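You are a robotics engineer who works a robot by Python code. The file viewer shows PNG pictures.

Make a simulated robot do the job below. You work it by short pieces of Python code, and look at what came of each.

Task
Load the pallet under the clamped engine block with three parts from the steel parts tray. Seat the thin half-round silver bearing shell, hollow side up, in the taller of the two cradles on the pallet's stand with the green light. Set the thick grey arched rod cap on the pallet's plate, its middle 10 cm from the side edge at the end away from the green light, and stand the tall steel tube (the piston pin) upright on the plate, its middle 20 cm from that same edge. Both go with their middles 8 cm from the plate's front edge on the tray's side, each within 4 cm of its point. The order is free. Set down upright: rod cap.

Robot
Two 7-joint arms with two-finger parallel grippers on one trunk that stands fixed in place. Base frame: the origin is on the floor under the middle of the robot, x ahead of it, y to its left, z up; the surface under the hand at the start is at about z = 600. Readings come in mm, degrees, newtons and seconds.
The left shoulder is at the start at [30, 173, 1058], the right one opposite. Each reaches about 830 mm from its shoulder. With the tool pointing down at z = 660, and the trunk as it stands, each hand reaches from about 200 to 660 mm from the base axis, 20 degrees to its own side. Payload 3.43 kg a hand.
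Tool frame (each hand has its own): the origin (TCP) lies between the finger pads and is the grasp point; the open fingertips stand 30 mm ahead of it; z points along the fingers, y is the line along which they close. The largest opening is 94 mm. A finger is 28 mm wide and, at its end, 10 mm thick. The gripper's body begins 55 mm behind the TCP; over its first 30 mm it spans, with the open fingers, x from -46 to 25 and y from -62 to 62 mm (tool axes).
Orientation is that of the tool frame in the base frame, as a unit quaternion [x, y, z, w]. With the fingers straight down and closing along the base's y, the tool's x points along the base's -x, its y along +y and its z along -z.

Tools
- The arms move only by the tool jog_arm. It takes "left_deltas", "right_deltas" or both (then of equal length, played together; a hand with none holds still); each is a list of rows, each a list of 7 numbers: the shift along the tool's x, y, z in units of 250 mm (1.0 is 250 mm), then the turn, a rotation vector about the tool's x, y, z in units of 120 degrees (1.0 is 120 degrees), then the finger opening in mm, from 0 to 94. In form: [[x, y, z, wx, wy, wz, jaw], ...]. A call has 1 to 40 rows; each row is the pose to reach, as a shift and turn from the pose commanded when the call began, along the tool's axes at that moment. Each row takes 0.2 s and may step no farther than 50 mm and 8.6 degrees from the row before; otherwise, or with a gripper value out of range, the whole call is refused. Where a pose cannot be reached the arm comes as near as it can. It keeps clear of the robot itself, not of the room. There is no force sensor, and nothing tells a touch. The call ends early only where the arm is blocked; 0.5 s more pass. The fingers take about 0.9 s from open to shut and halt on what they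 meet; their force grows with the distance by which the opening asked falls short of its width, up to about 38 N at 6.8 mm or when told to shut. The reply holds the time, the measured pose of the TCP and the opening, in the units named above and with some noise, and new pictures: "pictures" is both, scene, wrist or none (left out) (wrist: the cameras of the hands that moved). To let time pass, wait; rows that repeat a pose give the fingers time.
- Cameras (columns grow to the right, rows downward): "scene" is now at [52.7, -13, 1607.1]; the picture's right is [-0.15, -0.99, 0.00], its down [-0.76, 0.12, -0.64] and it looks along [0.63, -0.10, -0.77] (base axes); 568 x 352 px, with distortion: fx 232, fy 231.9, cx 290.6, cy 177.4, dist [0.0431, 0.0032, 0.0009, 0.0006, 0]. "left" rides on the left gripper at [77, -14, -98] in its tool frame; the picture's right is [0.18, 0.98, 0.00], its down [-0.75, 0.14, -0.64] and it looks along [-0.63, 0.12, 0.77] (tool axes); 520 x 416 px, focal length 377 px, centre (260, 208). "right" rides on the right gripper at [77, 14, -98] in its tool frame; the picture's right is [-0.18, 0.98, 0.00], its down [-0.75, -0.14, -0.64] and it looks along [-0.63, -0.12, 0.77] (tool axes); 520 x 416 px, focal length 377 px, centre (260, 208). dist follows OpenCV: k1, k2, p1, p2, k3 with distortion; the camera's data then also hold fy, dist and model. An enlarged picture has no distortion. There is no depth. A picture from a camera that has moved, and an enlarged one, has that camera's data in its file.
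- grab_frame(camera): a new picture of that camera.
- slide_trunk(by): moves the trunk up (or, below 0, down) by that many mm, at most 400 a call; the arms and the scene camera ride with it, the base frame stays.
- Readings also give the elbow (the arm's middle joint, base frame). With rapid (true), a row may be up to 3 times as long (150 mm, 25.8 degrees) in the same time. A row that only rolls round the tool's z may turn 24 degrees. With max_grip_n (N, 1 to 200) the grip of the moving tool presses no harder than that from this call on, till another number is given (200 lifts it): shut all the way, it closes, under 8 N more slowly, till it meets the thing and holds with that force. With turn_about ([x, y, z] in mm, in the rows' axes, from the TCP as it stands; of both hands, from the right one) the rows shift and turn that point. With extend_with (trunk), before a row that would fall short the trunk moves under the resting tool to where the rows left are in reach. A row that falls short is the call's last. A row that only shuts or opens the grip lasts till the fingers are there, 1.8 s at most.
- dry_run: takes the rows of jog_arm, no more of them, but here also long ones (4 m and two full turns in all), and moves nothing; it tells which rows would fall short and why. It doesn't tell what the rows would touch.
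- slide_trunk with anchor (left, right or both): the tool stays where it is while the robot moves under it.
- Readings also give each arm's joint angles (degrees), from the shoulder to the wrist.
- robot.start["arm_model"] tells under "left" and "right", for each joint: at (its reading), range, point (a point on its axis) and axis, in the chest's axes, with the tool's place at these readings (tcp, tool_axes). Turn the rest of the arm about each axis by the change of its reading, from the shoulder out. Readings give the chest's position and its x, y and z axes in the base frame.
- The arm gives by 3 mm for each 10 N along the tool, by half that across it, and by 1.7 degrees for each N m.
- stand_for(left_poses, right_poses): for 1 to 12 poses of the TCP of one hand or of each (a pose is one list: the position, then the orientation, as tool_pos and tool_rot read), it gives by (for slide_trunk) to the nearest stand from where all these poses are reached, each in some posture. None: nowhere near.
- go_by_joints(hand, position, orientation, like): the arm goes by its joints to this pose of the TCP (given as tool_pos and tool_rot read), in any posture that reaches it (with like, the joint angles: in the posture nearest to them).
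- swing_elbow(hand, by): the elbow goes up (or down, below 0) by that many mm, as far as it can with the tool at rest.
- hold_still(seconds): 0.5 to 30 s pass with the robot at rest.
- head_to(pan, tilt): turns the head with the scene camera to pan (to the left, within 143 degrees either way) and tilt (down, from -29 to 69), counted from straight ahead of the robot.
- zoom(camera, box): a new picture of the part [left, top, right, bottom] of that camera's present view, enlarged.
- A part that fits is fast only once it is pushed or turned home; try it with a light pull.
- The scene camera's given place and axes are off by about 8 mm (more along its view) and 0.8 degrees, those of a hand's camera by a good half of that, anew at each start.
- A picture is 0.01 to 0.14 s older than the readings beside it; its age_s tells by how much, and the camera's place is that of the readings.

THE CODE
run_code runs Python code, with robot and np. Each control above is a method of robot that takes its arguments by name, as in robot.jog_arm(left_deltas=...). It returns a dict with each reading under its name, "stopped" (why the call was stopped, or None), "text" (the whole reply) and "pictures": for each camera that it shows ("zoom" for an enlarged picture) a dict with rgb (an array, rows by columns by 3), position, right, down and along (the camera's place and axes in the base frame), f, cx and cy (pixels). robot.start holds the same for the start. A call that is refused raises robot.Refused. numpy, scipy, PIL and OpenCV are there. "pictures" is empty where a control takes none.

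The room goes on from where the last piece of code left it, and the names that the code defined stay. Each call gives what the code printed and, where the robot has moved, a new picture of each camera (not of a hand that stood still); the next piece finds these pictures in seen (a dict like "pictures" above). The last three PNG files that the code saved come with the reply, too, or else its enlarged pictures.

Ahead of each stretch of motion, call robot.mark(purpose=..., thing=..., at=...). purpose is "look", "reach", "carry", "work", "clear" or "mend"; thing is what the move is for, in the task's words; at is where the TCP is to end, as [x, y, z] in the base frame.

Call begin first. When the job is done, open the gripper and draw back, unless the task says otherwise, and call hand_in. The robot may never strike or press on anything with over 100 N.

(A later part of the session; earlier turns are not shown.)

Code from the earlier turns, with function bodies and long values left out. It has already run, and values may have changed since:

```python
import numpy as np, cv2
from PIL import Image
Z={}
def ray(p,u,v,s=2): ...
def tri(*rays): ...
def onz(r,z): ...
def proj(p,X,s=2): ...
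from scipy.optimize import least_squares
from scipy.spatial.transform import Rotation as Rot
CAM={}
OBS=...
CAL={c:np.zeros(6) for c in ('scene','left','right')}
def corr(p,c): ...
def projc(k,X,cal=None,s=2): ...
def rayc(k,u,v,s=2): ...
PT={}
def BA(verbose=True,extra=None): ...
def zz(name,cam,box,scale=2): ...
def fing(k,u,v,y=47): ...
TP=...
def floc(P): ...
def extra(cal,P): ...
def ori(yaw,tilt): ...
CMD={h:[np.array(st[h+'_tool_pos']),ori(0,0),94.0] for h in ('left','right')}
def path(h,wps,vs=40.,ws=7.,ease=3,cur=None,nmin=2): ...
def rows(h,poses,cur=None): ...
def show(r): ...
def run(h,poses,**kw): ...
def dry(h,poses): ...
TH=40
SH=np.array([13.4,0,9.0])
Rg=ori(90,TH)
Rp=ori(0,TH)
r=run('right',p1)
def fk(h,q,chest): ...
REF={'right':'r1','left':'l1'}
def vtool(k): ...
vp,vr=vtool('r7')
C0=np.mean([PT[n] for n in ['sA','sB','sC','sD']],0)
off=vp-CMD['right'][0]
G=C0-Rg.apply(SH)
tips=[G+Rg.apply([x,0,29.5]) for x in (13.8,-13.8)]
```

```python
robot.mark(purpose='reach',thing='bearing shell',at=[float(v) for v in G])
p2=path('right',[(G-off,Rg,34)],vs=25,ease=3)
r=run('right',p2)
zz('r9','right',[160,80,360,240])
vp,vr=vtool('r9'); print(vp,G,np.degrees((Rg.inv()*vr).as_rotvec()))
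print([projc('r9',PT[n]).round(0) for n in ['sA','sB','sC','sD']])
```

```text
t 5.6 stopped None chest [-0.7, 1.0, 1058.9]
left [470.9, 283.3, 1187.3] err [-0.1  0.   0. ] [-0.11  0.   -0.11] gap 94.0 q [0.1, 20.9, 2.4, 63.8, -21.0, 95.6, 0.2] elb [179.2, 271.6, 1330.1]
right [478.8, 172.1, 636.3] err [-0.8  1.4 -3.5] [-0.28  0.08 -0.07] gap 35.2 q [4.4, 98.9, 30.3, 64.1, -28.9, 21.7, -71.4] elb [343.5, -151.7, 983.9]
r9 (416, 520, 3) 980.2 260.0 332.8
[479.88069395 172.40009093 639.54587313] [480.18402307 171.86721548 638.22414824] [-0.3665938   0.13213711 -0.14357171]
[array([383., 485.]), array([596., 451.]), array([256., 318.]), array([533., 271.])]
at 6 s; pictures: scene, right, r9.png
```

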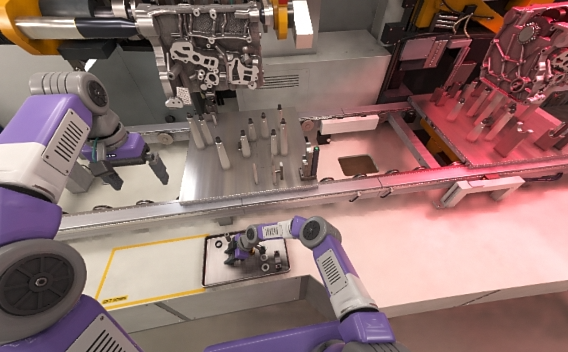

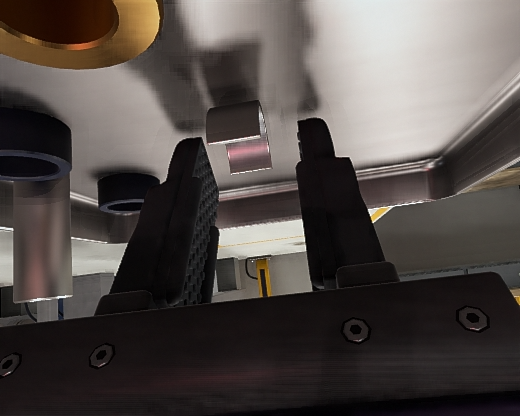

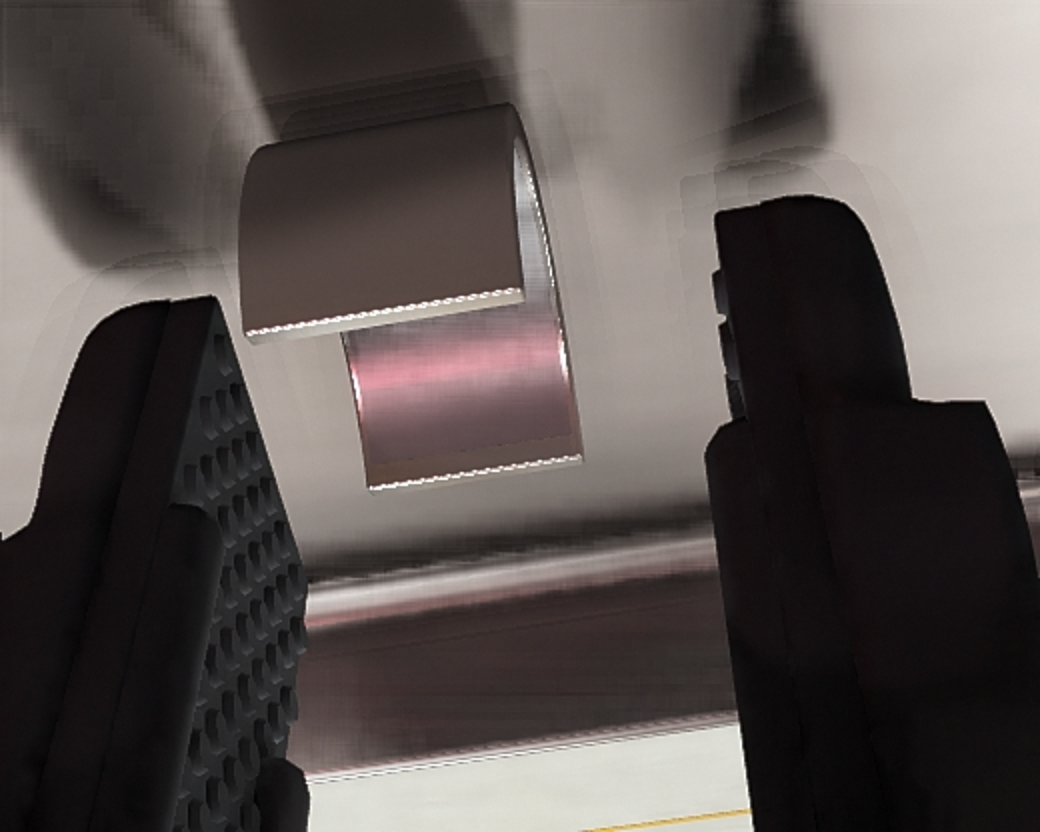

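```python
def shellfit(k,uv):
    """shell pose in the tool frame from its four outer top corners (far x-high, far x-low, near x-high, near x-low)"""
    vp,vr=vtool(k)
    M=np.array([[17.9,-7.9,0],[17.9,7.9,0],[-17.9,-7.9,0],[-17.9,7.9,0]])
    def f(x):
        Rs=ori(0,TH).inv()*Rot.from_rotvec(np.radians(x[3:]))
        return np.concatenate([projc(k,vp+vr.apply(x[:3]+Rs.apply(m)))-u for m,u in zip(M,uv)])
    s=least_squares(f,np.r_[SH,0,0,0]); return s.x.round(2),s.fun.round(1)
print(shellfit('r9',[(370,492),(583,460),(245,336),(522,289)]))
robot.mark(purpose='reach',thing='bearing shell',at=[float(v) for v in G])
r=run('right',[[CMD['right'][0],Rg,0]],max_grip_n=22)
zz('r10','right',[160,80,360,240])
```

```text
(array([14.29, -1.18,  8.99, -0.61,  0.54, -0.65]), array([ 0.9,  0.6, -0.8, -0.5, -0.5, -0.4,  0.5,  0.4]))
t 7.0 stopped None chest [-0.6, 0.9, 1058.9]
left [471.0, 283.3, 1187.3] err [0. 0. 0.] [-0.11  0.   -0.11] gap 94.0 q [0.1, 20.9, 2.4, 63.8, -21.0, 95.6, 0.2] elb [179.2, 271.6, 1330.1]
right [479.1, 172.1, 636.6] err [-0.5  1.4 -3.2] [ 0.03 -0.02  0.08] gap 15.6 q [4.4, 98.7, 30.1, 64.4, -28.8, 21.2, -71.1] elb [343.5, -151.7, 983.9]
r10 (416, 520, 3) 980.2 260.0 332.8
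at 7 s; pictures: scene, right, r10.png
```

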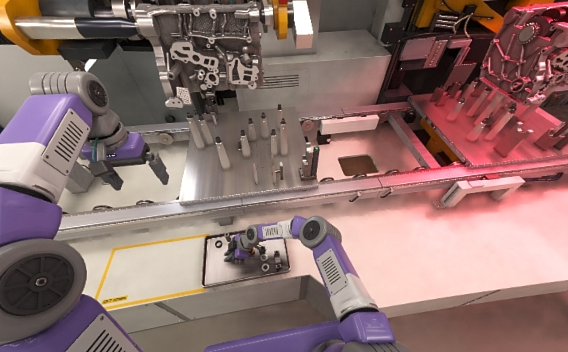

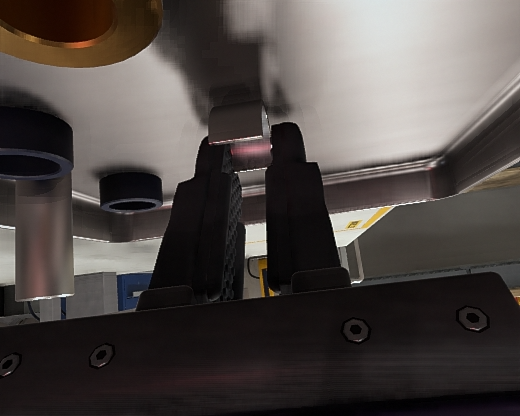

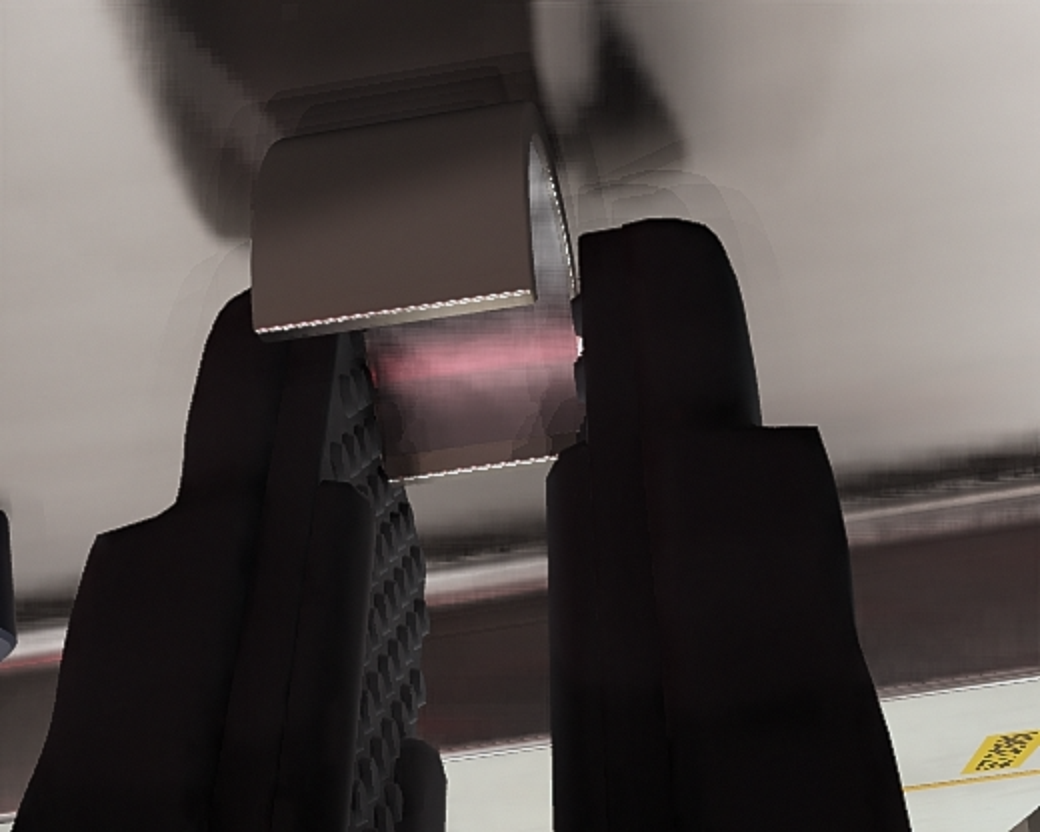

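```python
Cc=(PT['h2L']+PT['h2R']+PT['h3L']+PT['h3R'])/4; print(Cc)
SH=np.array([14.2,0,9.0])
Pp=Cc+[0,0,-1]-Rp.apply(SH); print(Pp)
c=CMD['right'][0]
p3=path('right',[(c+[0,-3,55],Rg,0),([505,75,850],ori(62,TH),0),([590,-90,1010],ori(20,TH),0),(Pp+[-45,25,57],Rp,0)],vs=38,ws=6.5)
for p in p3: print(p[0].round(0),end=' ')
dry('right',p3)
```

```text
[ 734.20858003 -204.55866638  974.65665183]
[ 739.30132264 -204.55866638  989.67863587]
[480. 170. 653.] [480. 169. 679.] [480. 164. 715.] [483. 150. 748.] [488. 131. 779.] [494. 111. 805.] [500.  91. 830.] [507.  70. 857.] [515.  47. 884.] [525.  24. 911.] [536.   1. 936.] [548. -24. 960.] [563. -49. 982.] [ 579.  -75. 1001.] [ 599. -101. 1016.] [ 624. -125. 1028.] [ 651. -148. 1038.] [ 672. -164. 1043.] [ 687. -174. 1046.] [ 694. -180. 1047.] 20 every row is in reach
at 7 s; pictures: scene
```

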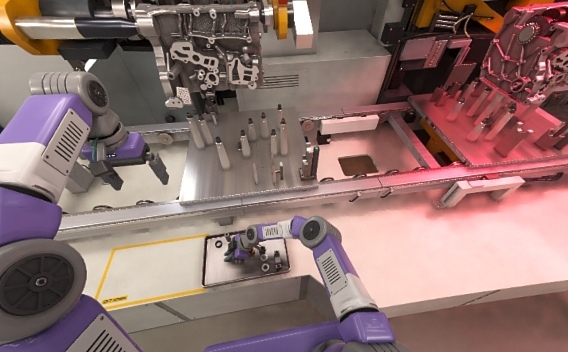

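```python
robot.mark(purpose='carry',thing='bearing shell',at=[float(v) for v in Pp])
r=run('right',p3)
zz('r11','right',[130,0,330,160])
zz('r12','right',[160,80,360,240])
```

```text
t 11.5 stopped None chest [-0.6, 0.9, 1058.9]
left [471.0, 283.2, 1187.3] err [ 0.  -0.1  0. ] [-0.11  0.   -0.11] gap 94.0 q [0.1, 20.9, 2.4, 63.8, -21.0, 95.6, 0.2] elb [179.2, 271.6, 1330.1]
right [693.1, -179.3, 1042.9] err [-1.2  0.3 -3.8] [0.   0.12 0.  ] gap 15.6 q [-21.2, 45.8, -30.4, 69.2, 3.2, 29.1, -2.8] elb [272.9, -175.3, 1274.1]
r11 (416, 520, 3) 980.2 338.0 540.8
r12 (416, 520, 3) 980.2 260.0 332.8
at 11 s; pictures: scene, right, r11.png, r12.png
```

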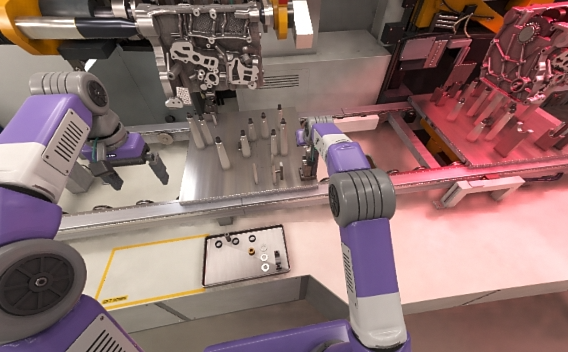

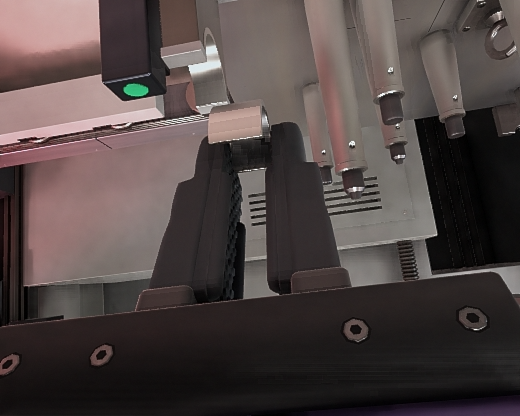

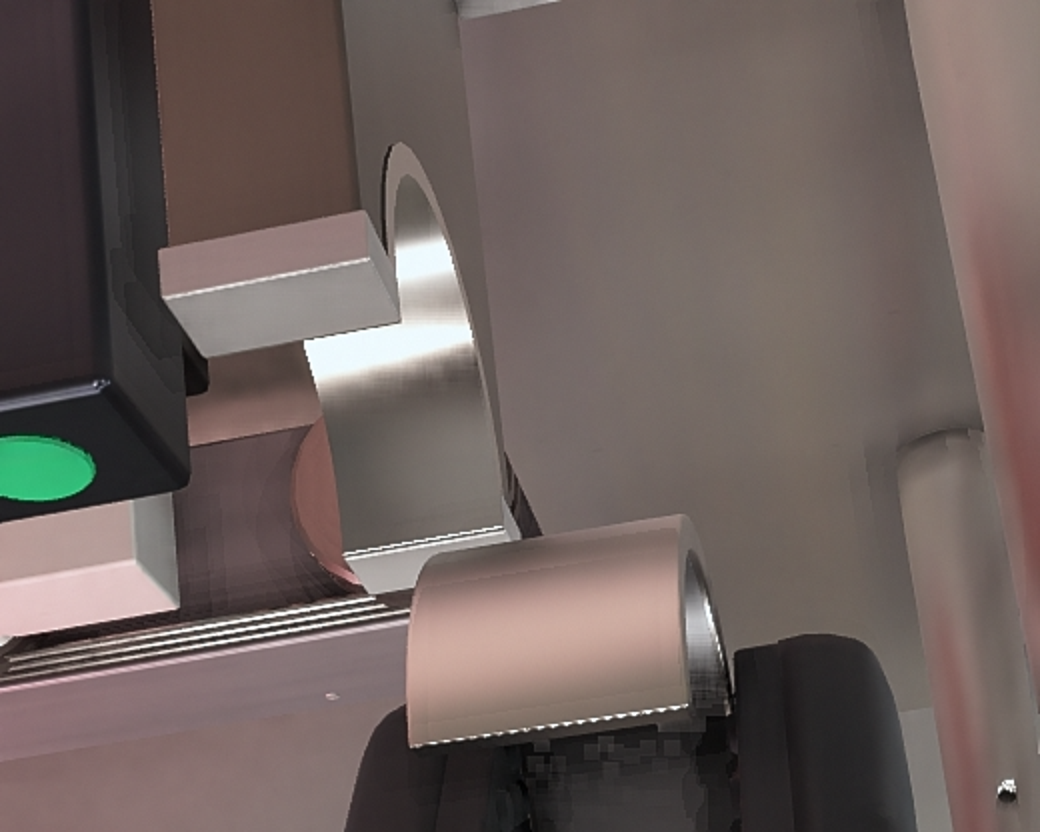

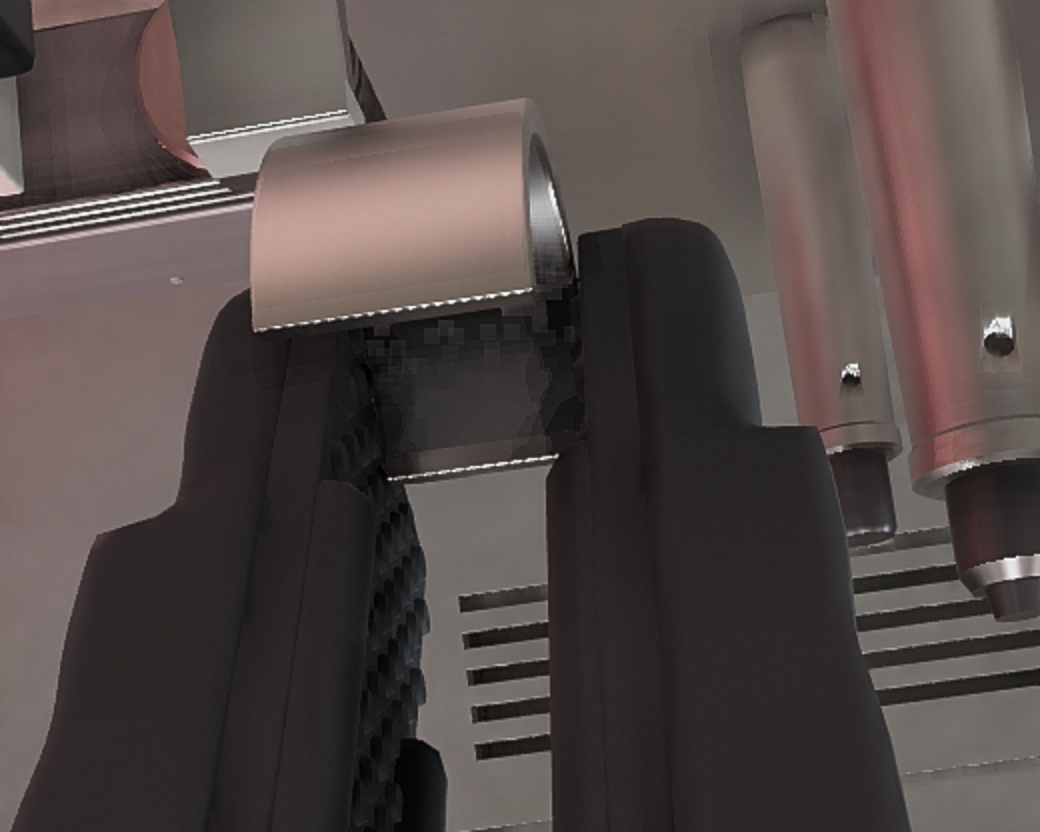

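```python
new={'h1L':(369,259),'h1R':(162,297),'h2L':(400,321),'h2R':(208,358),'h3L':(503,530),'h3R':(346,558),'gFL':(191,482),'gNL':(103,383)}
for n,u in new.items(): print(n,projc('r11',PT[n]).round(0),u); OBS[n].append(('r11',)+u)
OBS['postMR'].append(('r12',850,374))
BA(False,extra)
print({k:v.round(2) for k,v in CAL.items()})
for n in list(new)+['postMR','PL','PR','sA','sD','pintop','postFL']: print(n,PT[n].round(1),[tuple((projc(k,PT[n])-[u,v]).round(0)) for k,u,v in OBS[n]])
vp,vr=vtool('r11'); print(vp,np.degrees((Rp.inv()*vr).as_rotvec()),vp-CMD['right'][0])
print(shellfit('r12',[(388,480),(600,449),(254,332),(532,289)]))
```

```text
h1L [386. 289.] (369, 259)
h1R [175. 329.] (162, 297)
h2L [409. 346.] (400, 321)
h2R [216. 384.] (208, 358)
h3L [512. 549.] (503, 530)
h3R [349. 576.] (346, 558)
gFL [200. 516.] (191, 482)
gNL [118. 419.] (103, 383)
{'scene': array([ 0.81, -4.37, -3.41,  0.24,  0.42,  0.04]), 'left': array([-0.84, -3.42,  2.51,  0.23,  0.07, -0.02]), 'right': array([ 0.66, -0.94, -2.93,  0.27,  0.26, -0.22])}
h1L [ 709.2 -197.1  970. ] [(1.0, 3.0), (-2.0, -1.0), (1.0, 2.0)]
h1R [ 709.2 -214.8  970. ] [(-1.0, 4.0), (-1.0, -3.0), (1.0, 3.0)]
h2L [ 718.  -197.2  970.1] [(-3.0, -2.0), (1.0, -1.0), (-2.0, 0.0)]
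h2R [ 718.2 -214.4  970.1] [(-2.0, -2.0), (0.0, -1.0), (-1.0, 0.0)]
h3L [ 757.4 -197.2  970.2] [(1.0, -1.0), (2.0, 2.0), (-1.0, -2.0)]
h3R [ 757.4 -214.5  970.2] [(-2.0, -2.0), (3.0, 2.0), (-3.0, -2.0)]
gFL [ 725.9 -219.4  977.1] [(-2.0, 0.0), (-0.0, -3.0), (-0.0, 3.0)]
gNL [ 708.3 -219.8  977.3] [(3.0, 5.0), (-4.0, -2.0), (2.0, 3.0)]
postMR [ 745.  -100.7 1018.9] [(86.0, 1.0), (-36.0, 6.0), (577.0, -3.0)]
PL [673.6 354.8 797.3] [(0.0, 2.0), (1.0, 0.0)]
PR [ 673.7 -246.1  797.2] [(1.0, 0.0), (-1.0, -0.0)]
sA [487.9 185.5 622.7] [(0.0, 0.0), (-0.0, 0.0)]
sD [472.1 149.9 622.5] [(-1.0, -2.0), (1.0, -1.0)]
pintop [566.4 185.1 660.4] [(-0.0, -1.0), (-0.0, -0.0), (-0.0, -0.0)]
postFL [829.9 164.7 937.1] [(0.0, 0.0), (0.0, 0.0)]
[ 692.98515861 -180.14021172 1043.41984165] [-0.09725093  0.25831446 -0.06585936] [-1.31616403 -0.58154534 -3.25879422]
(array([14.24, -0.04,  9.73,  0.57,  1.69,  0.53]), array([ 0.2, -0.2, -0.2,  0.2, -0.1,  0.2,  0.1, -0.2]))
at 11 s; pictures: none, as the robot has not moved
```

```python
OBS['postMR'].pop(); PT['postMR']=np.array([890.,-72,902])
BA(False,extra)
print({k:v.round(2) for k,v in CAL.items()})
for n in list(new)+['postMR','PL','PR','sA','sD','pintop','postFL','blkL']: print(n,PT[n].round(1),[tuple((projc(k,PT[n])-[u,v]).round(0)) for k,u,v in OBS[n]])
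vp,vr=vtool('r11'); print(vp,np.degrees((Rp.inv()*vr).as_rotvec()),vp-CMD['right'][0])
print(shellfit('r12',[(388,480),(600,449),(254,332),(532,289)]))
Cc=(PT['h2L']+PT['h2R']+PT['h3L']+PT['h3R'])/4; print(Cc)
# inner radius of the cradle from its left rim
for u,v in [(410,175),(432,205),(455,270),(478,370),(495,470),(398,215)]:
    o,d=rayc('r11',u,v); X=o+d*(PT['h2L'][1]-o[1])/d[1]; print((X-Cc).round(1),np.hypot(*(X-Cc)[[0,2]]).round(1))
```

```text
{'scene': array([ 1.21, -4.61, -2.81,  0.2 ,  0.37,  0.04]), 'left': array([-0.91, -3.46,  2.88,  0.27,  0.1 , -0.01]), 'right': array([ 0.48, -1.02, -2.19,  0.31,  0.33, -0.22])}
h1L [ 707.5 -196.5  971.3] [(2.0, 3.0), (-3.0, -1.0), (2.0, 1.0)]
h1R [ 707.5 -213.9  971.2] [(-0.0, 4.0), (-1.0, -2.0), (1.0, 2.0)]
h2L [ 716.2 -196.6  971.3] [(-1.0, -2.0), (0.0, -1.0), (-0.0, -0.0)]
h2R [ 716.4 -213.6  971.3] [(-2.0, -1.0), (0.0, -1.0), (-1.0, 0.0)]
h3L [ 755.3 -196.5  971.4] [(3.0, 0.0), (1.0, 1.0), (0.0, -1.0)]
h3R [ 755.3 -213.6  971.4] [(-1.0, -1.0), (3.0, 2.0), (-2.0, -1.0)]
gFL [ 724.4 -218.7  978. ] [(-2.0, 0.0), (-1.0, -3.0), (0.0, 2.0)]
gNL [ 707.  -219.   978.2] [(3.0, 5.0), (-4.0, -1.0), (2.0, 2.0)]
postMR [890.2 -72.3 899.8] [(-0.0, 1.0), (-0.0, 0.0)]
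PL [672.7 354.8 798.2] [(-0.0, 2.0), (1.0, -0.0)]
PR [ 672.8 -245.2  798.1] [(1.0, -0.0), (-1.0, -0.0)]
sA [487.8 185.9 622.5] [(-0.0, -0.0), (0.0, -0.0)]
sD [472.1 150.3 622.4] [(-1.0, -3.0), (1.0, -1.0)]
pintop [566.1 185.4 660.2] [(-0.0, -0.0), (0.0, -0.0), (-0.0, 0.0)]
postFL [829.6 165.  936.9] [(0.0, 1.0), (0.0, 0.0)]
blkL [646.2 229.2 600.7] [(1.0, -0.0), (0.0, 0.0), (0.0, -0.0)]
[ 692.98515861 -180.14021172 1043.41984165] [-0.09725093  0.25831446 -0.06585936] [-1.31616403 -0.58154534 -3.25879422]
(array([13.92, -0.12, 10.4 ,  0.58,  1.72,  0.61]), array([ 0.2, -0.2, -0.2,  0.2, -0.1,  0.2,  0.1, -0.2]))
[ 735.80258828 -205.08539144  971.35408981]
[ -9.3   8.5 -21.1] 23.0
[ -0.4   8.5 -24.1] 24.1
[  8.    8.5 -22.6] 23.9
[ 15.    8.5 -15.6] 21.6
[18.8  8.5 -6.3] 19.8
[-16.1   8.5 -12.4] 20.3
at 11 s; pictures: none, as the robot has not moved
```

```python
zz('r13','right',[160,15,260,120])
def overlay(k,curves,name,crop=None):
    im=cv2.resize(Z[k]['rgb'],None,fx=2,fy=2,interpolation=cv2.INTER_CUBIC).copy()
    for pts,col in curves:
        for X in pts:
            u=projc(k,X); cv2.circle(im,(int(round(u[0])),int(round(u[1]))),2,col,-1)
    Image.fromarray(im).save(name)
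ph=np.radians(np.arange(-90,91,10))
def arc(rho,dz,y): return [np.array([Cc[0]+rho*np.sin(a),y,Cc[2]-dz-rho*np.cos(a)]) for a in ph]
yl=PT['h2L'][1]
cur=[(arc(19.5,0,yl),(255,0,0)),(arc(19.5,4,yl),(0,255,0))]
overlay('r13',cur,'o1.png'); overlay('s7',cur,'o2.png')
```

```text
r13 (416, 520, 3) 1493.6 458.1 764.6
at 11 s; pictures: r13.png, o1.png, o2.png
```

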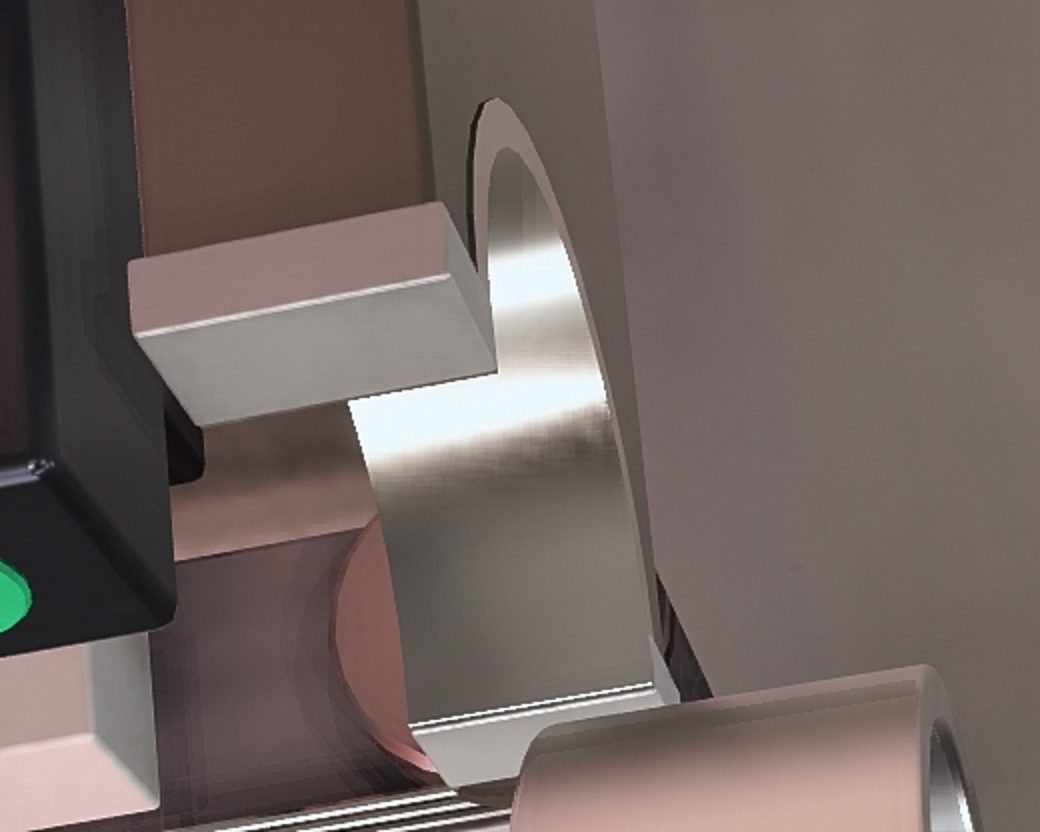

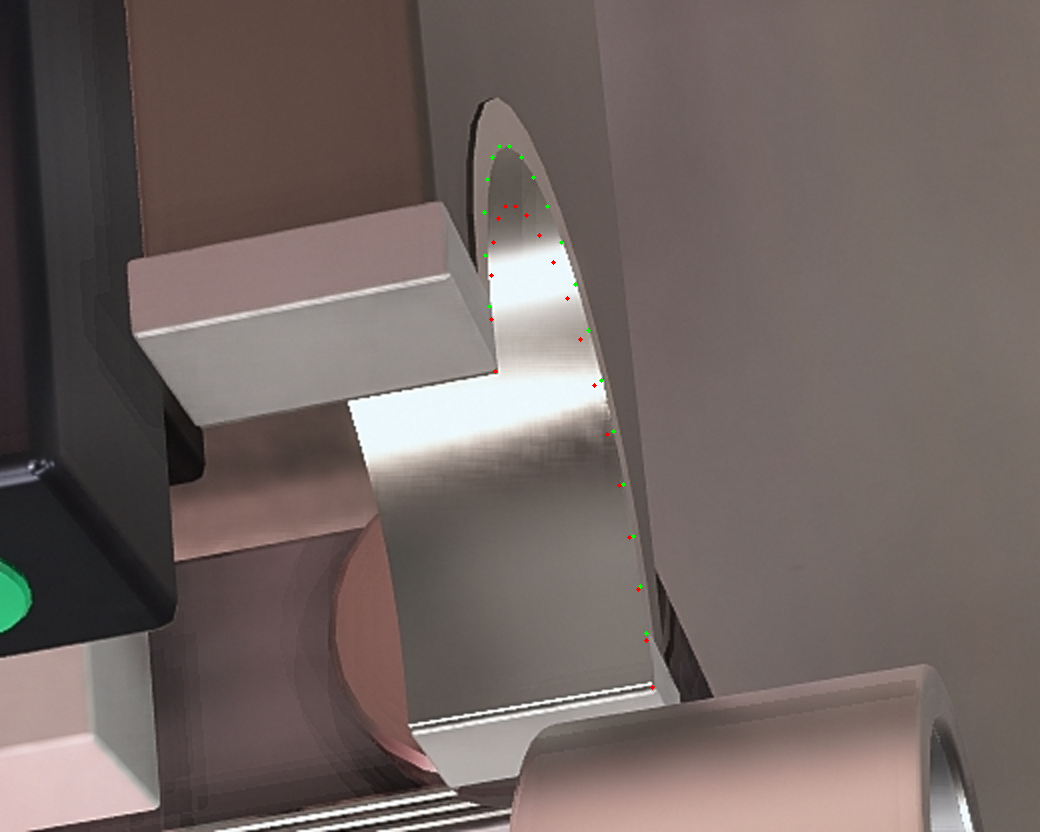

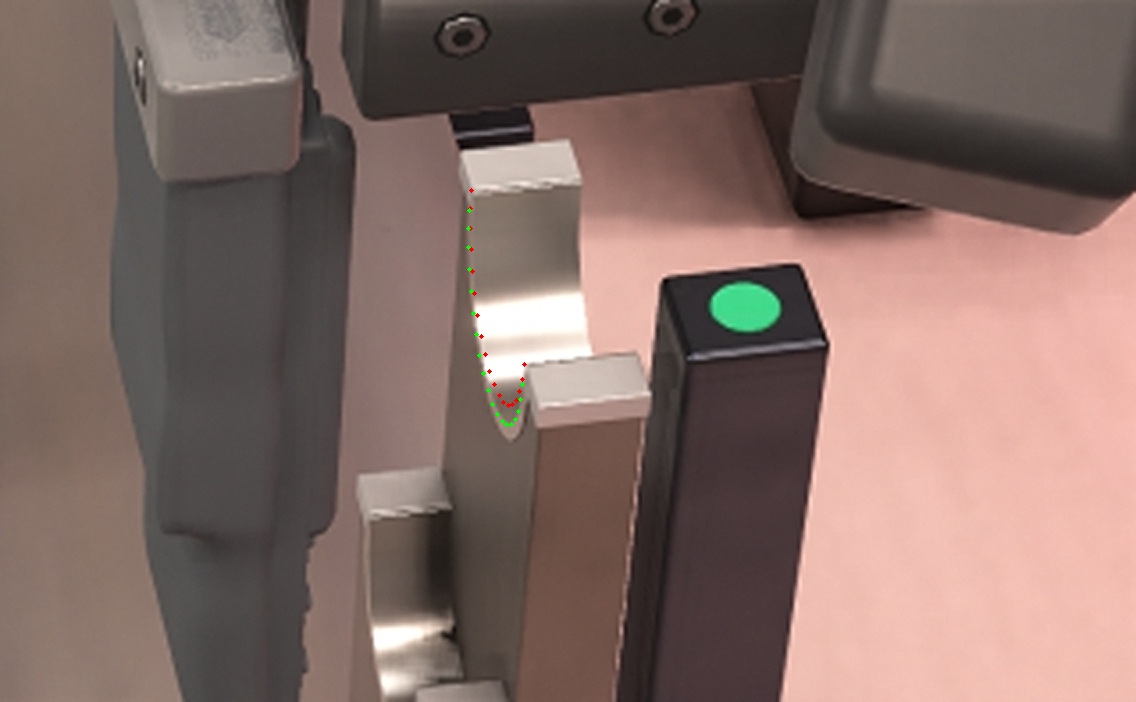

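```python
SH=np.array([13.7,0.0,10.8])
seat=Cc+[0,0,-5.6]
off=vp-CMD['right'][0]
Ct=seat+[-0.5,0,25]
T=Ct-Rp.apply(SH)-off; print(T,seat)
p4=path('right',[(T+[-7,3,17],Rp,0),(T,Rp,0)],vs=18,ease=3)
for p in p4: print(p[0].round(0),end=' ')
robot.mark(purpose='carry',thing='bearing shell',at=[float(v) for v in seat+[0,0,12]-Rp.apply(SH)])
r=run('right',p4)
zz('r14','right',[110,20,330,196])
vp,vr=vtool('r14'); print(vp,np.degrees((Rp.inv()*vr).as_rotvec()),vp-CMD['right'][0], vp+vr.apply(SH)-seat)
for n in ['h1L','h1R','h2L','h2R','gNL','gNR','gFL','gFR','green']: print(n,projc('r14',PT[n]).round(0))
```

```text
[ 740.17145499 -204.5038461  1011.09235426] [ 735.80258828 -205.08539144  965.75408981]
[ 699. -182. 1046.] [ 708. -188. 1045.] [ 720. -195. 1039.] [ 731. -200. 1031.] [ 737. -203. 1022.] [ 739. -204. 1015.] [ 740. -205. 1011.] t 13.2 stopped None chest [-0.6, 0.8, 1058.9]
left [471.0, 283.2, 1187.3] err [ 0.  -0.1  0. ] [-0.11  0.   -0.11] gap 94.0 q [0.1, 20.9, 2.4, 63.8, -21.0, 95.6, 0.2] elb [179.2, 271.6, 1330.1]
right [740.1, -204.9, 1008.7] err [-0.1 -0.4 -2.4] [-0.04  0.12 -0.11] gap 15.6 q [-11.5, 56.3, -25.8, 51.4, 5.6, 34.1, -6.5] elb [315.7, -189.8, 1216.0]
r14 (416, 520, 3) 891.1 354.5 444.4
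[ 739.92474274 -204.72587971 1010.76232518] [-0.31742492  0.26693641 -0.09728037] [-0.24671226 -0.22203361 -0.33002908] [ 0.48983029  0.39586433 27.94555975]
h1L [661.  96.]
h1R [367. 152.]
h2L [681. 183.]
h2R [417. 233.]
gNL [289. 271.]
gNR [-52. 336.]
gFL [388. 401.]
gFR [ 87. 457.]
green [182. 376.]
at 13 s; pictures: scene, right, r14.png
```

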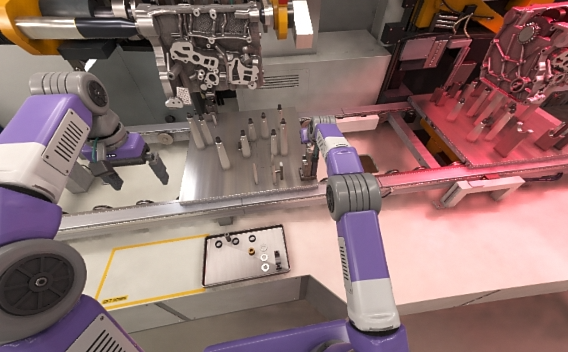

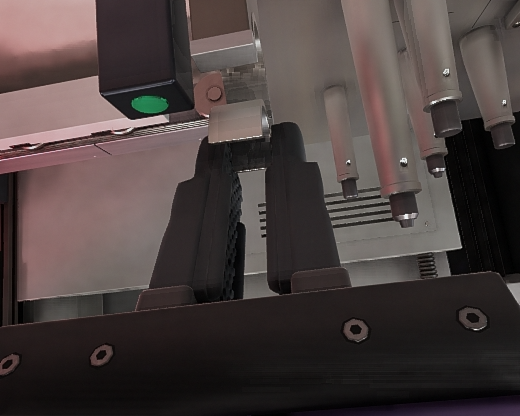

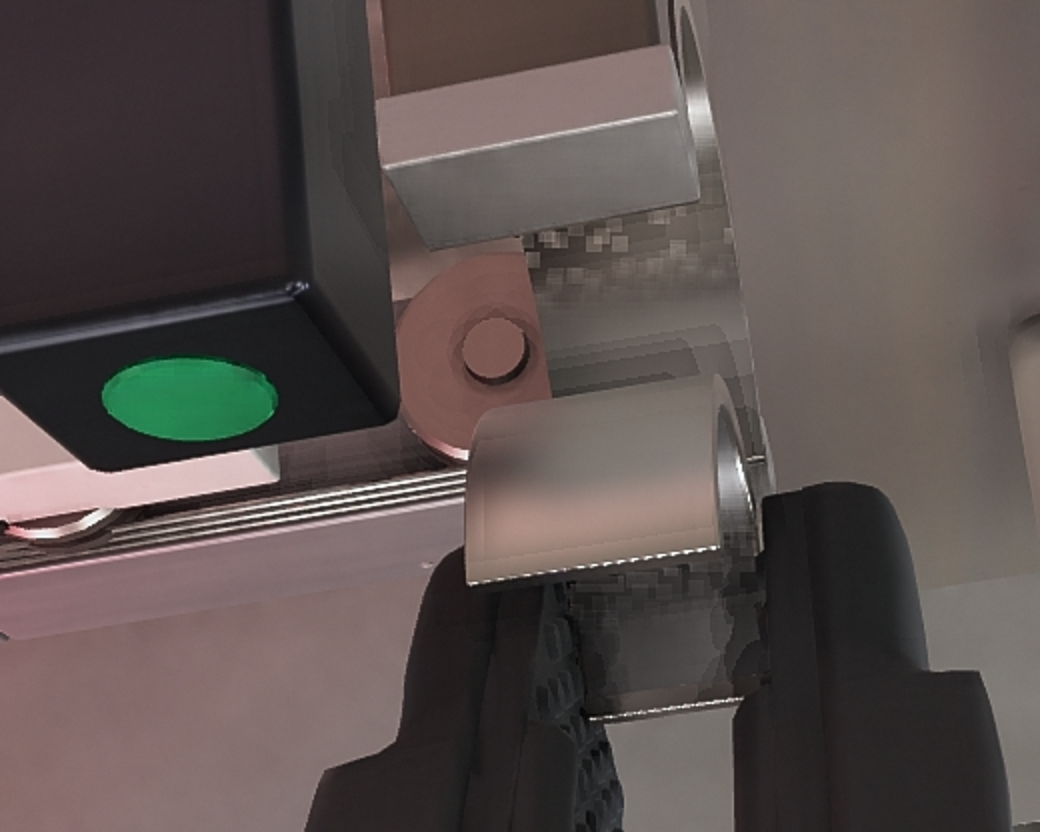

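```python
def relfit(k,obs):
    def f(x):
        o=Z[k]['position']; Rr=Rot.from_rotvec(np.radians(x[3:]))
        return np.r_[np.concatenate([(projc(k,o+Rr.inv().apply(PT[n]-x[:3]-o))-u)/2 for n,u in obs.items()]),x[3:]/0.15,x[:3]/1.5]
    s=least_squares(f,np.zeros(6)); vp,vr=vtool(k); o=Z[k]['position']; Rr=Rot.from_rotvec(np.radians(s.x[3:]))
    print('shift',s.x.round(2),'res',(s.fun[:-6]*2).round(0))
    return o+s.x[:3]+Rr.apply(vp-o), Rr*vr
tp,tr=relfit('r14',{'h1L':(678,112),'h1R':(382,168),'h2L':(699,199),'h2R':(431,249),'h3L':(766,459),'gNL':(302,288),'gFL':(400,417),'gFR':(98,474)})
print(tp,tp+tr.apply(SH)-seat)
tp2,tr2=relfit('r14',{'h1L':(678,112),'h1R':(382,168),'h2L':(699,199),'h2R':(431,249),'h3L':(766,459)})
print(tp2,tp2+tr2.apply(SH)-seat)
```

```text
shift [ 0.64 -0.82 -1.57 -0.02  0.03 -0.06] res [ 1.  0. -0.  0. -1. -1.  0.  0. -1.  0.  1.  0.  1.  0. -0. -0.]
[ 740.53761853 -205.67849222 1009.1306135 ] [ 1.09258996 -0.55940128 26.31599929]
shift [ 0.56 -0.83 -1.52 -0.02  0.03 -0.06] res [ 1.  0. -0.  0. -1. -1.  1.  0. -1. -0.]
[ 740.45224995 -205.67940525 1009.18024491] [ 1.00758675 -0.55927915 26.36555477]
at 13 s; pictures: none, as the robot has not moved
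```

```python
rel=tp+tr.apply(SH)-seat
T=CMD['right'][0]+np.array([-0.3,0,11.5])-rel
p5=path('right',[(T,Rp,0)],vs=6,ease=2)
r=run('right',p5)
zz('r15','right',[110,50,330,226])
vp,vr=vtool('r15'); print(vp,np.degrees((Rp.inv()*vr).as_rotvec()),vp-CMD['right'][0], vp+vr.apply(SH)-seat)
for n in ['h1L','h1R','h2L','h2R','gNL','gNR','gFL','gFR','green']: print(n,projc('r15',PT[n]).round(0))
```

```text
t 14.2 stopped None chest [-1.6, 0.7, 1058.8]
left [470.2, 283.0, 1186.2] err [-0.8 -0.3 -1.1] [-0.11 -0.11 -0.11] gap 94.0 q [0.1, 20.9, 2.4, 63.8, -21.0, 95.6, 0.2] elb [179.2, 271.6, 1330.1]
right [738.3, -201.9, 1000.5] err [-0.5  2.   4.2] [ 0.07 -0.35 -0.15] gap 15.6 q [-11.8, 56.2, -25.8, 54.0, 5.5, 31.3, -6.4] elb [311.5, -187.1, 1216.7]
r15 (416, 520, 3) 891.1 354.5 373.5
[ 736.00165649 -202.93417802 1002.40026812] [-0.03222374 -0.23845137 -0.15114896] [-2.77720854  1.01026681  6.12391315] [-3.2824875   2.12122165 19.55208957]
h1L [658. 130.]
h1R [370. 180.]
h2L [679. 200.]
h2R [420. 246.]
gNL [294. 299.]
gNR [-40. 358.]
gFL [390. 401.]
gFR [ 96. 453.]
green [189. 385.]
at 14 s; pictures: scene, right, r15.png
```

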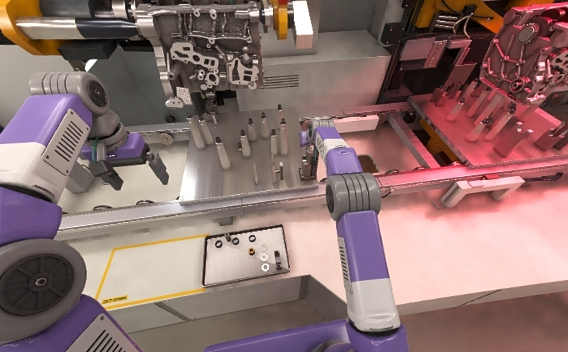

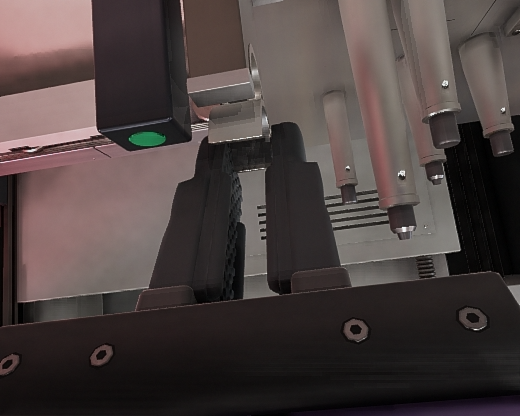

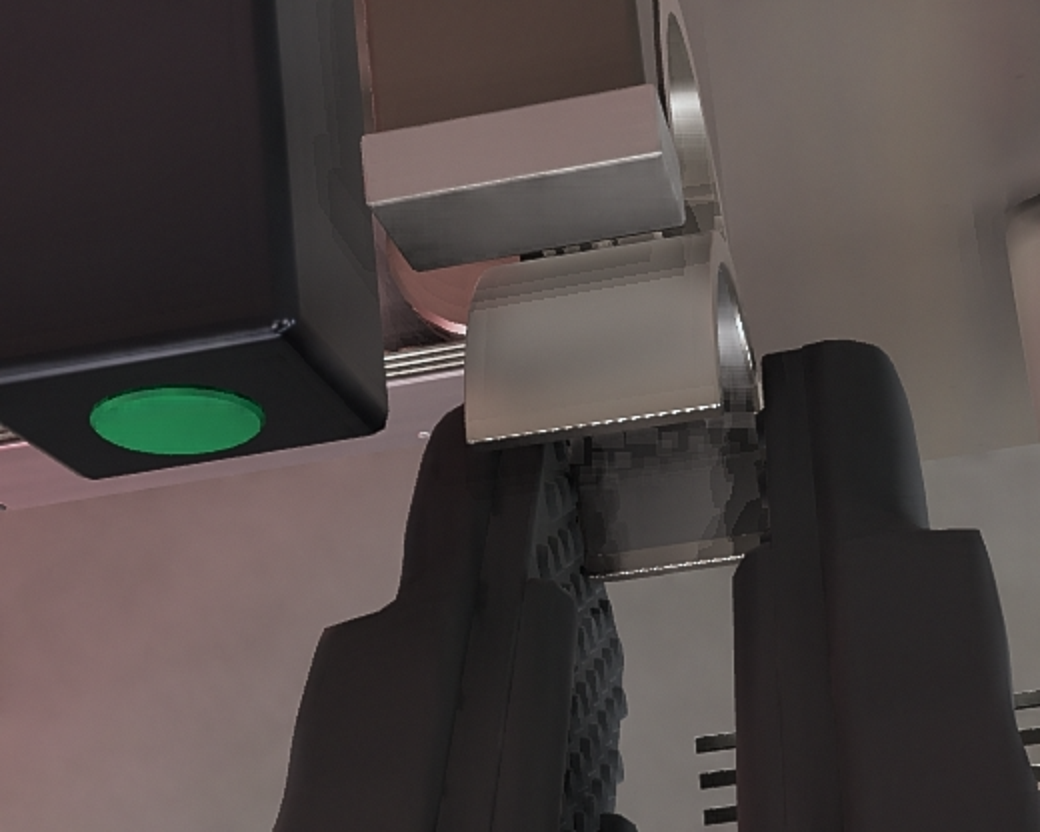

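```python
tp,tr=relfit('r15',{'h1L':(661,153),'h1R':(368,206),'h2L':(685,223),'h2R':(418,270),'gNL':(289,323),'gFL':(389,425),'gFR':(92,480)})
print(tp,tp+tr.apply(SH)-seat)
for n in ['h3L','h3R','h4L','h4R','gFL','h2L']: print(n,tr.inv().apply(PT[n]-tp).round(1))
zz('s11','scene',[292,128,332,168])
zz('r16','right',[200,80,300,180])
```

```text
shift [ 1.53 -0.12 -2.16  0.06  0.08 -0.06] res [ 1.  0.  1. -2. -3. -0.  1. -0.  1.  3.  0.  1. -1. -2.]
[ 737.4803243  -203.16134704 1000.0706667 ] [-1.8263101   1.91435876 17.2270606 ]
h3L [ 4.9  6.6 33.4]
h3R [  4.9 -10.5  33.4]
h4L [-2.2  6.5 39.5]
h4R [ -2.2 -10.8  39.5]
gFL [ 24.2 -15.5   8.4]
h2L [34.8  6.6  8.3]
s11 (351, 568, 3) 2038.8 95.9 433.6
r16 (416, 520, 3) 1568.3 301.6 532.5
at 14 s; pictures: s11.png, r16.png
```

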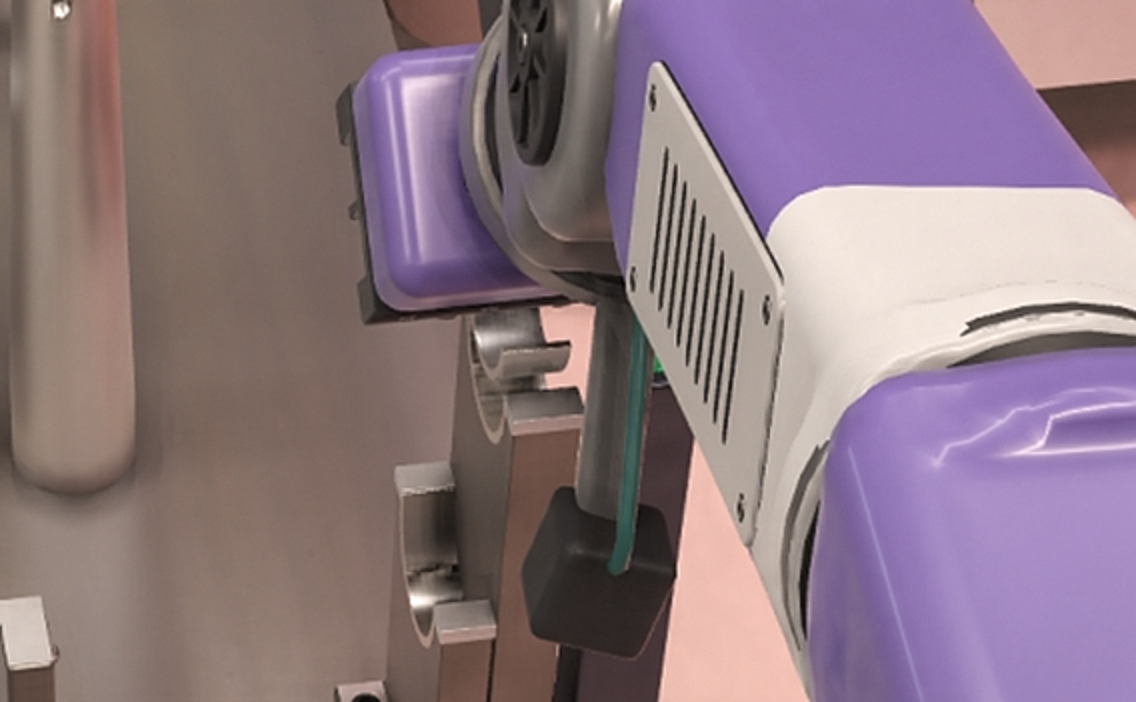

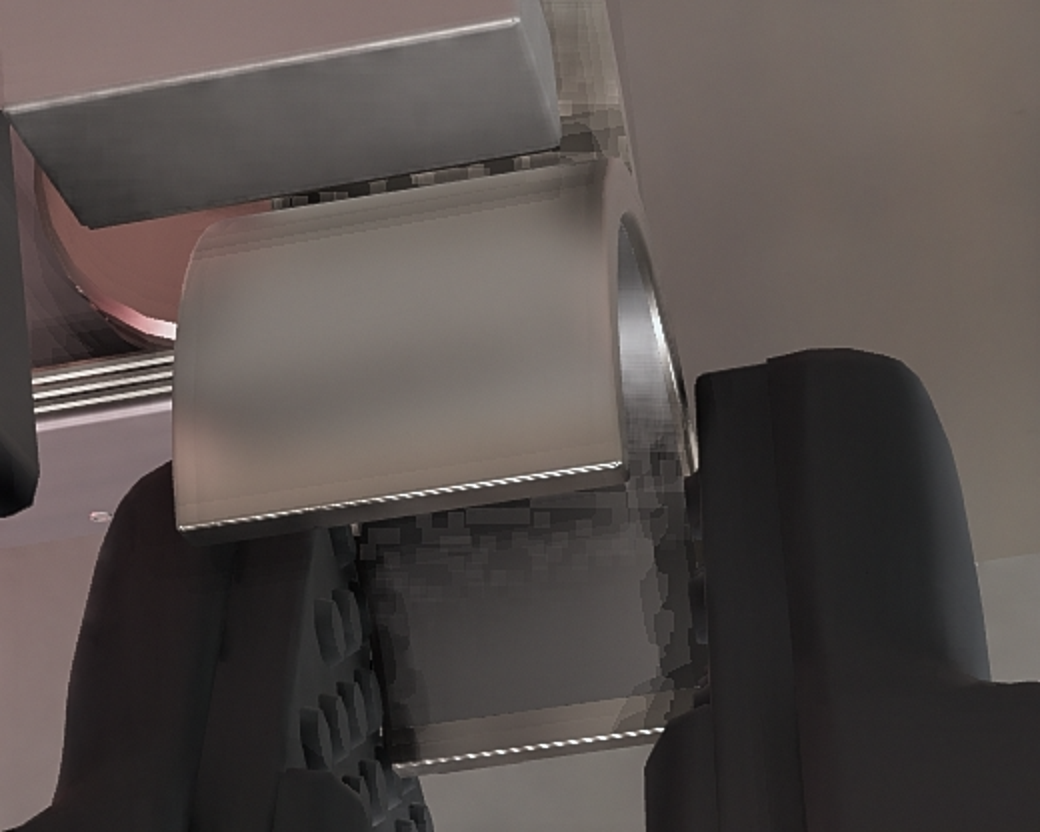

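```python
zz('s12','scene',[300,142,318,156])
Cs=tp+tr.apply(SH)
pts=[Cs+[-17.9,7.9,0],Cs+[-17.9,-7.9,0],Cs+[-15.9,7.9,0],Cs+[-15.9,-7.9,0]]+[Cs+[17.9*np.sin(a),7.9,-17.9*np.cos(a)] for a in ph]
overlay('s12',[(pts,(255,0,0)),([PT[n] for n in ['h1L','h1R','h2L','h2R','h3L','h4L']]+arc(19.5,4,yl),(0,255,0))],'o1.png')
print([projc('s12',p).round(0) for p in pts[:4]],[projc('s12',PT[n]).round(0) for n in ['h1L','h1R','h2L','h2R']])
```

```text
s12 (351, 568, 3) 3743.9 -12.9 633.0
[array([542., 331.]), array([667., 317.]), array([539., 320.]), array([664., 307.])] [array([560., 447.]), array([698., 432.]), array([546., 399.]), array([679., 383.])]
at 14 s; pictures: s12.png, o1.png
```

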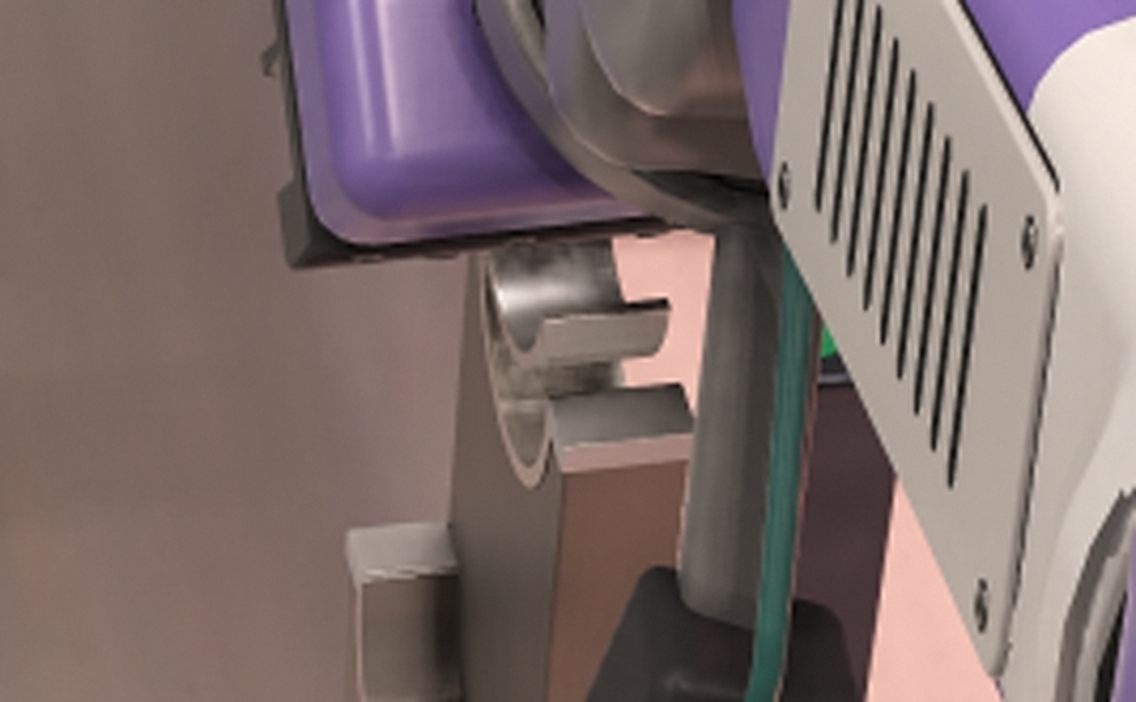

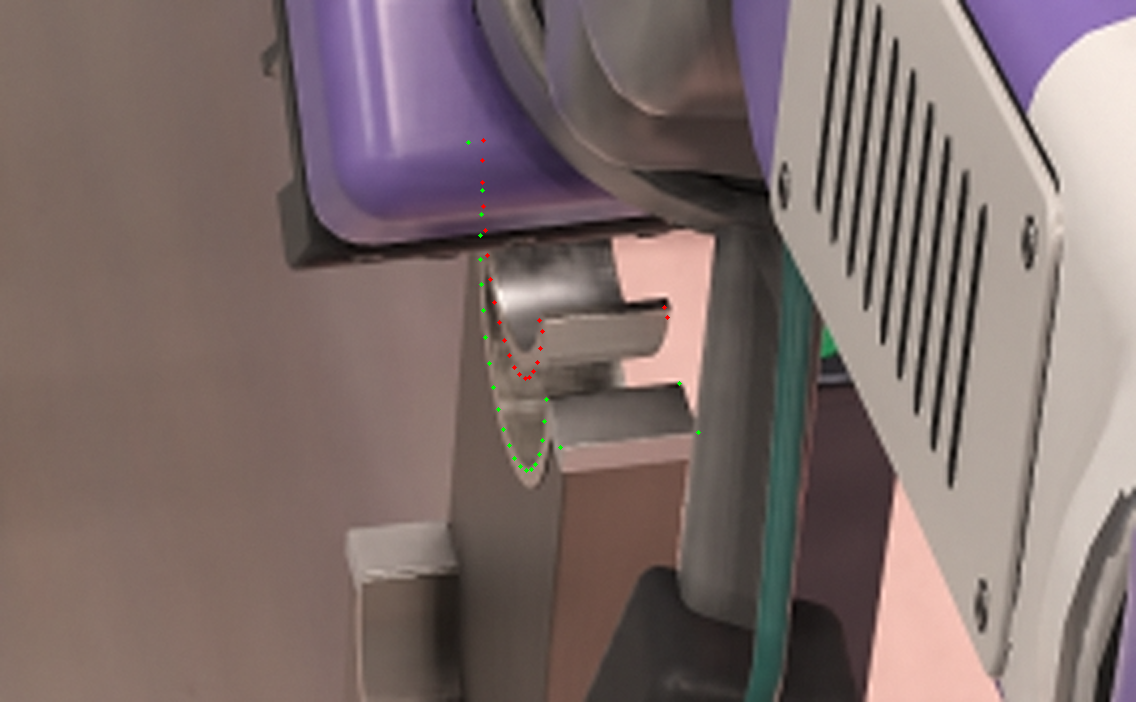

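```python
def crop(k,box,sc,name):
    x0,y0,x1,y1=box; im=Image.fromarray(Z[k]['rgb']).crop((x0//2,y0//2,x1//2,y1//2))
    im=np.array(im.resize((im.width*2*sc,im.height*2*sc),Image.BICUBIC))
    for x in range(x0,x1,20): cv2.putText(im,str(x),((x-x0)*sc,12),0,0.4,(0,255,255)); cv2.line(im,((x-x0)*sc,0),((x-x0)*sc,25),(0,255,255))
    for y in range(y0,y1,20): cv2.putText(im,str(y),(0,(y-y0)*sc),0,0.4,(0,255,255)); cv2.line(im,(0,(y-y0)*sc),(35,(y-y0)*sc),(0,255,255))
    Image.fromarray(im).save(name)
crop('s12',(460,260,720,500),4,'c1.png')
g=Z['s12']['rgb'].astype(float).mean(2)
for x in (290,300,310,320): print(x*2,[(2*y+1,int(g[y,x])) for y in range(148,226) if abs(g[y+1,x]-g[y-1,x])>22])
```

```text
580 [(305, 103), (313, 88), (315, 119), (391, 60), (395, 56), (397, 75), (441, 125), (443, 147)]
600 [(313, 79), (315, 118), (319, 140), (321, 122), (361, 96), (363, 68), (441, 111), (443, 136)]
620 [(297, 92), (299, 76), (301, 56), (313, 59), (315, 91), (317, 120), (359, 123), (361, 137), (385, 148), (387, 113), (389, 76), (441, 119), (443, 132)]
640 [(299, 177), (301, 126), (303, 65), (305, 22), (309, 39), (311, 67), (313, 94), (355, 90), (357, 135), (359, 186), (383, 195), (385, 172), (387, 119), (389, 67), (437, 114), (439, 137)]
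at 14 s; pictures: c1.png
```

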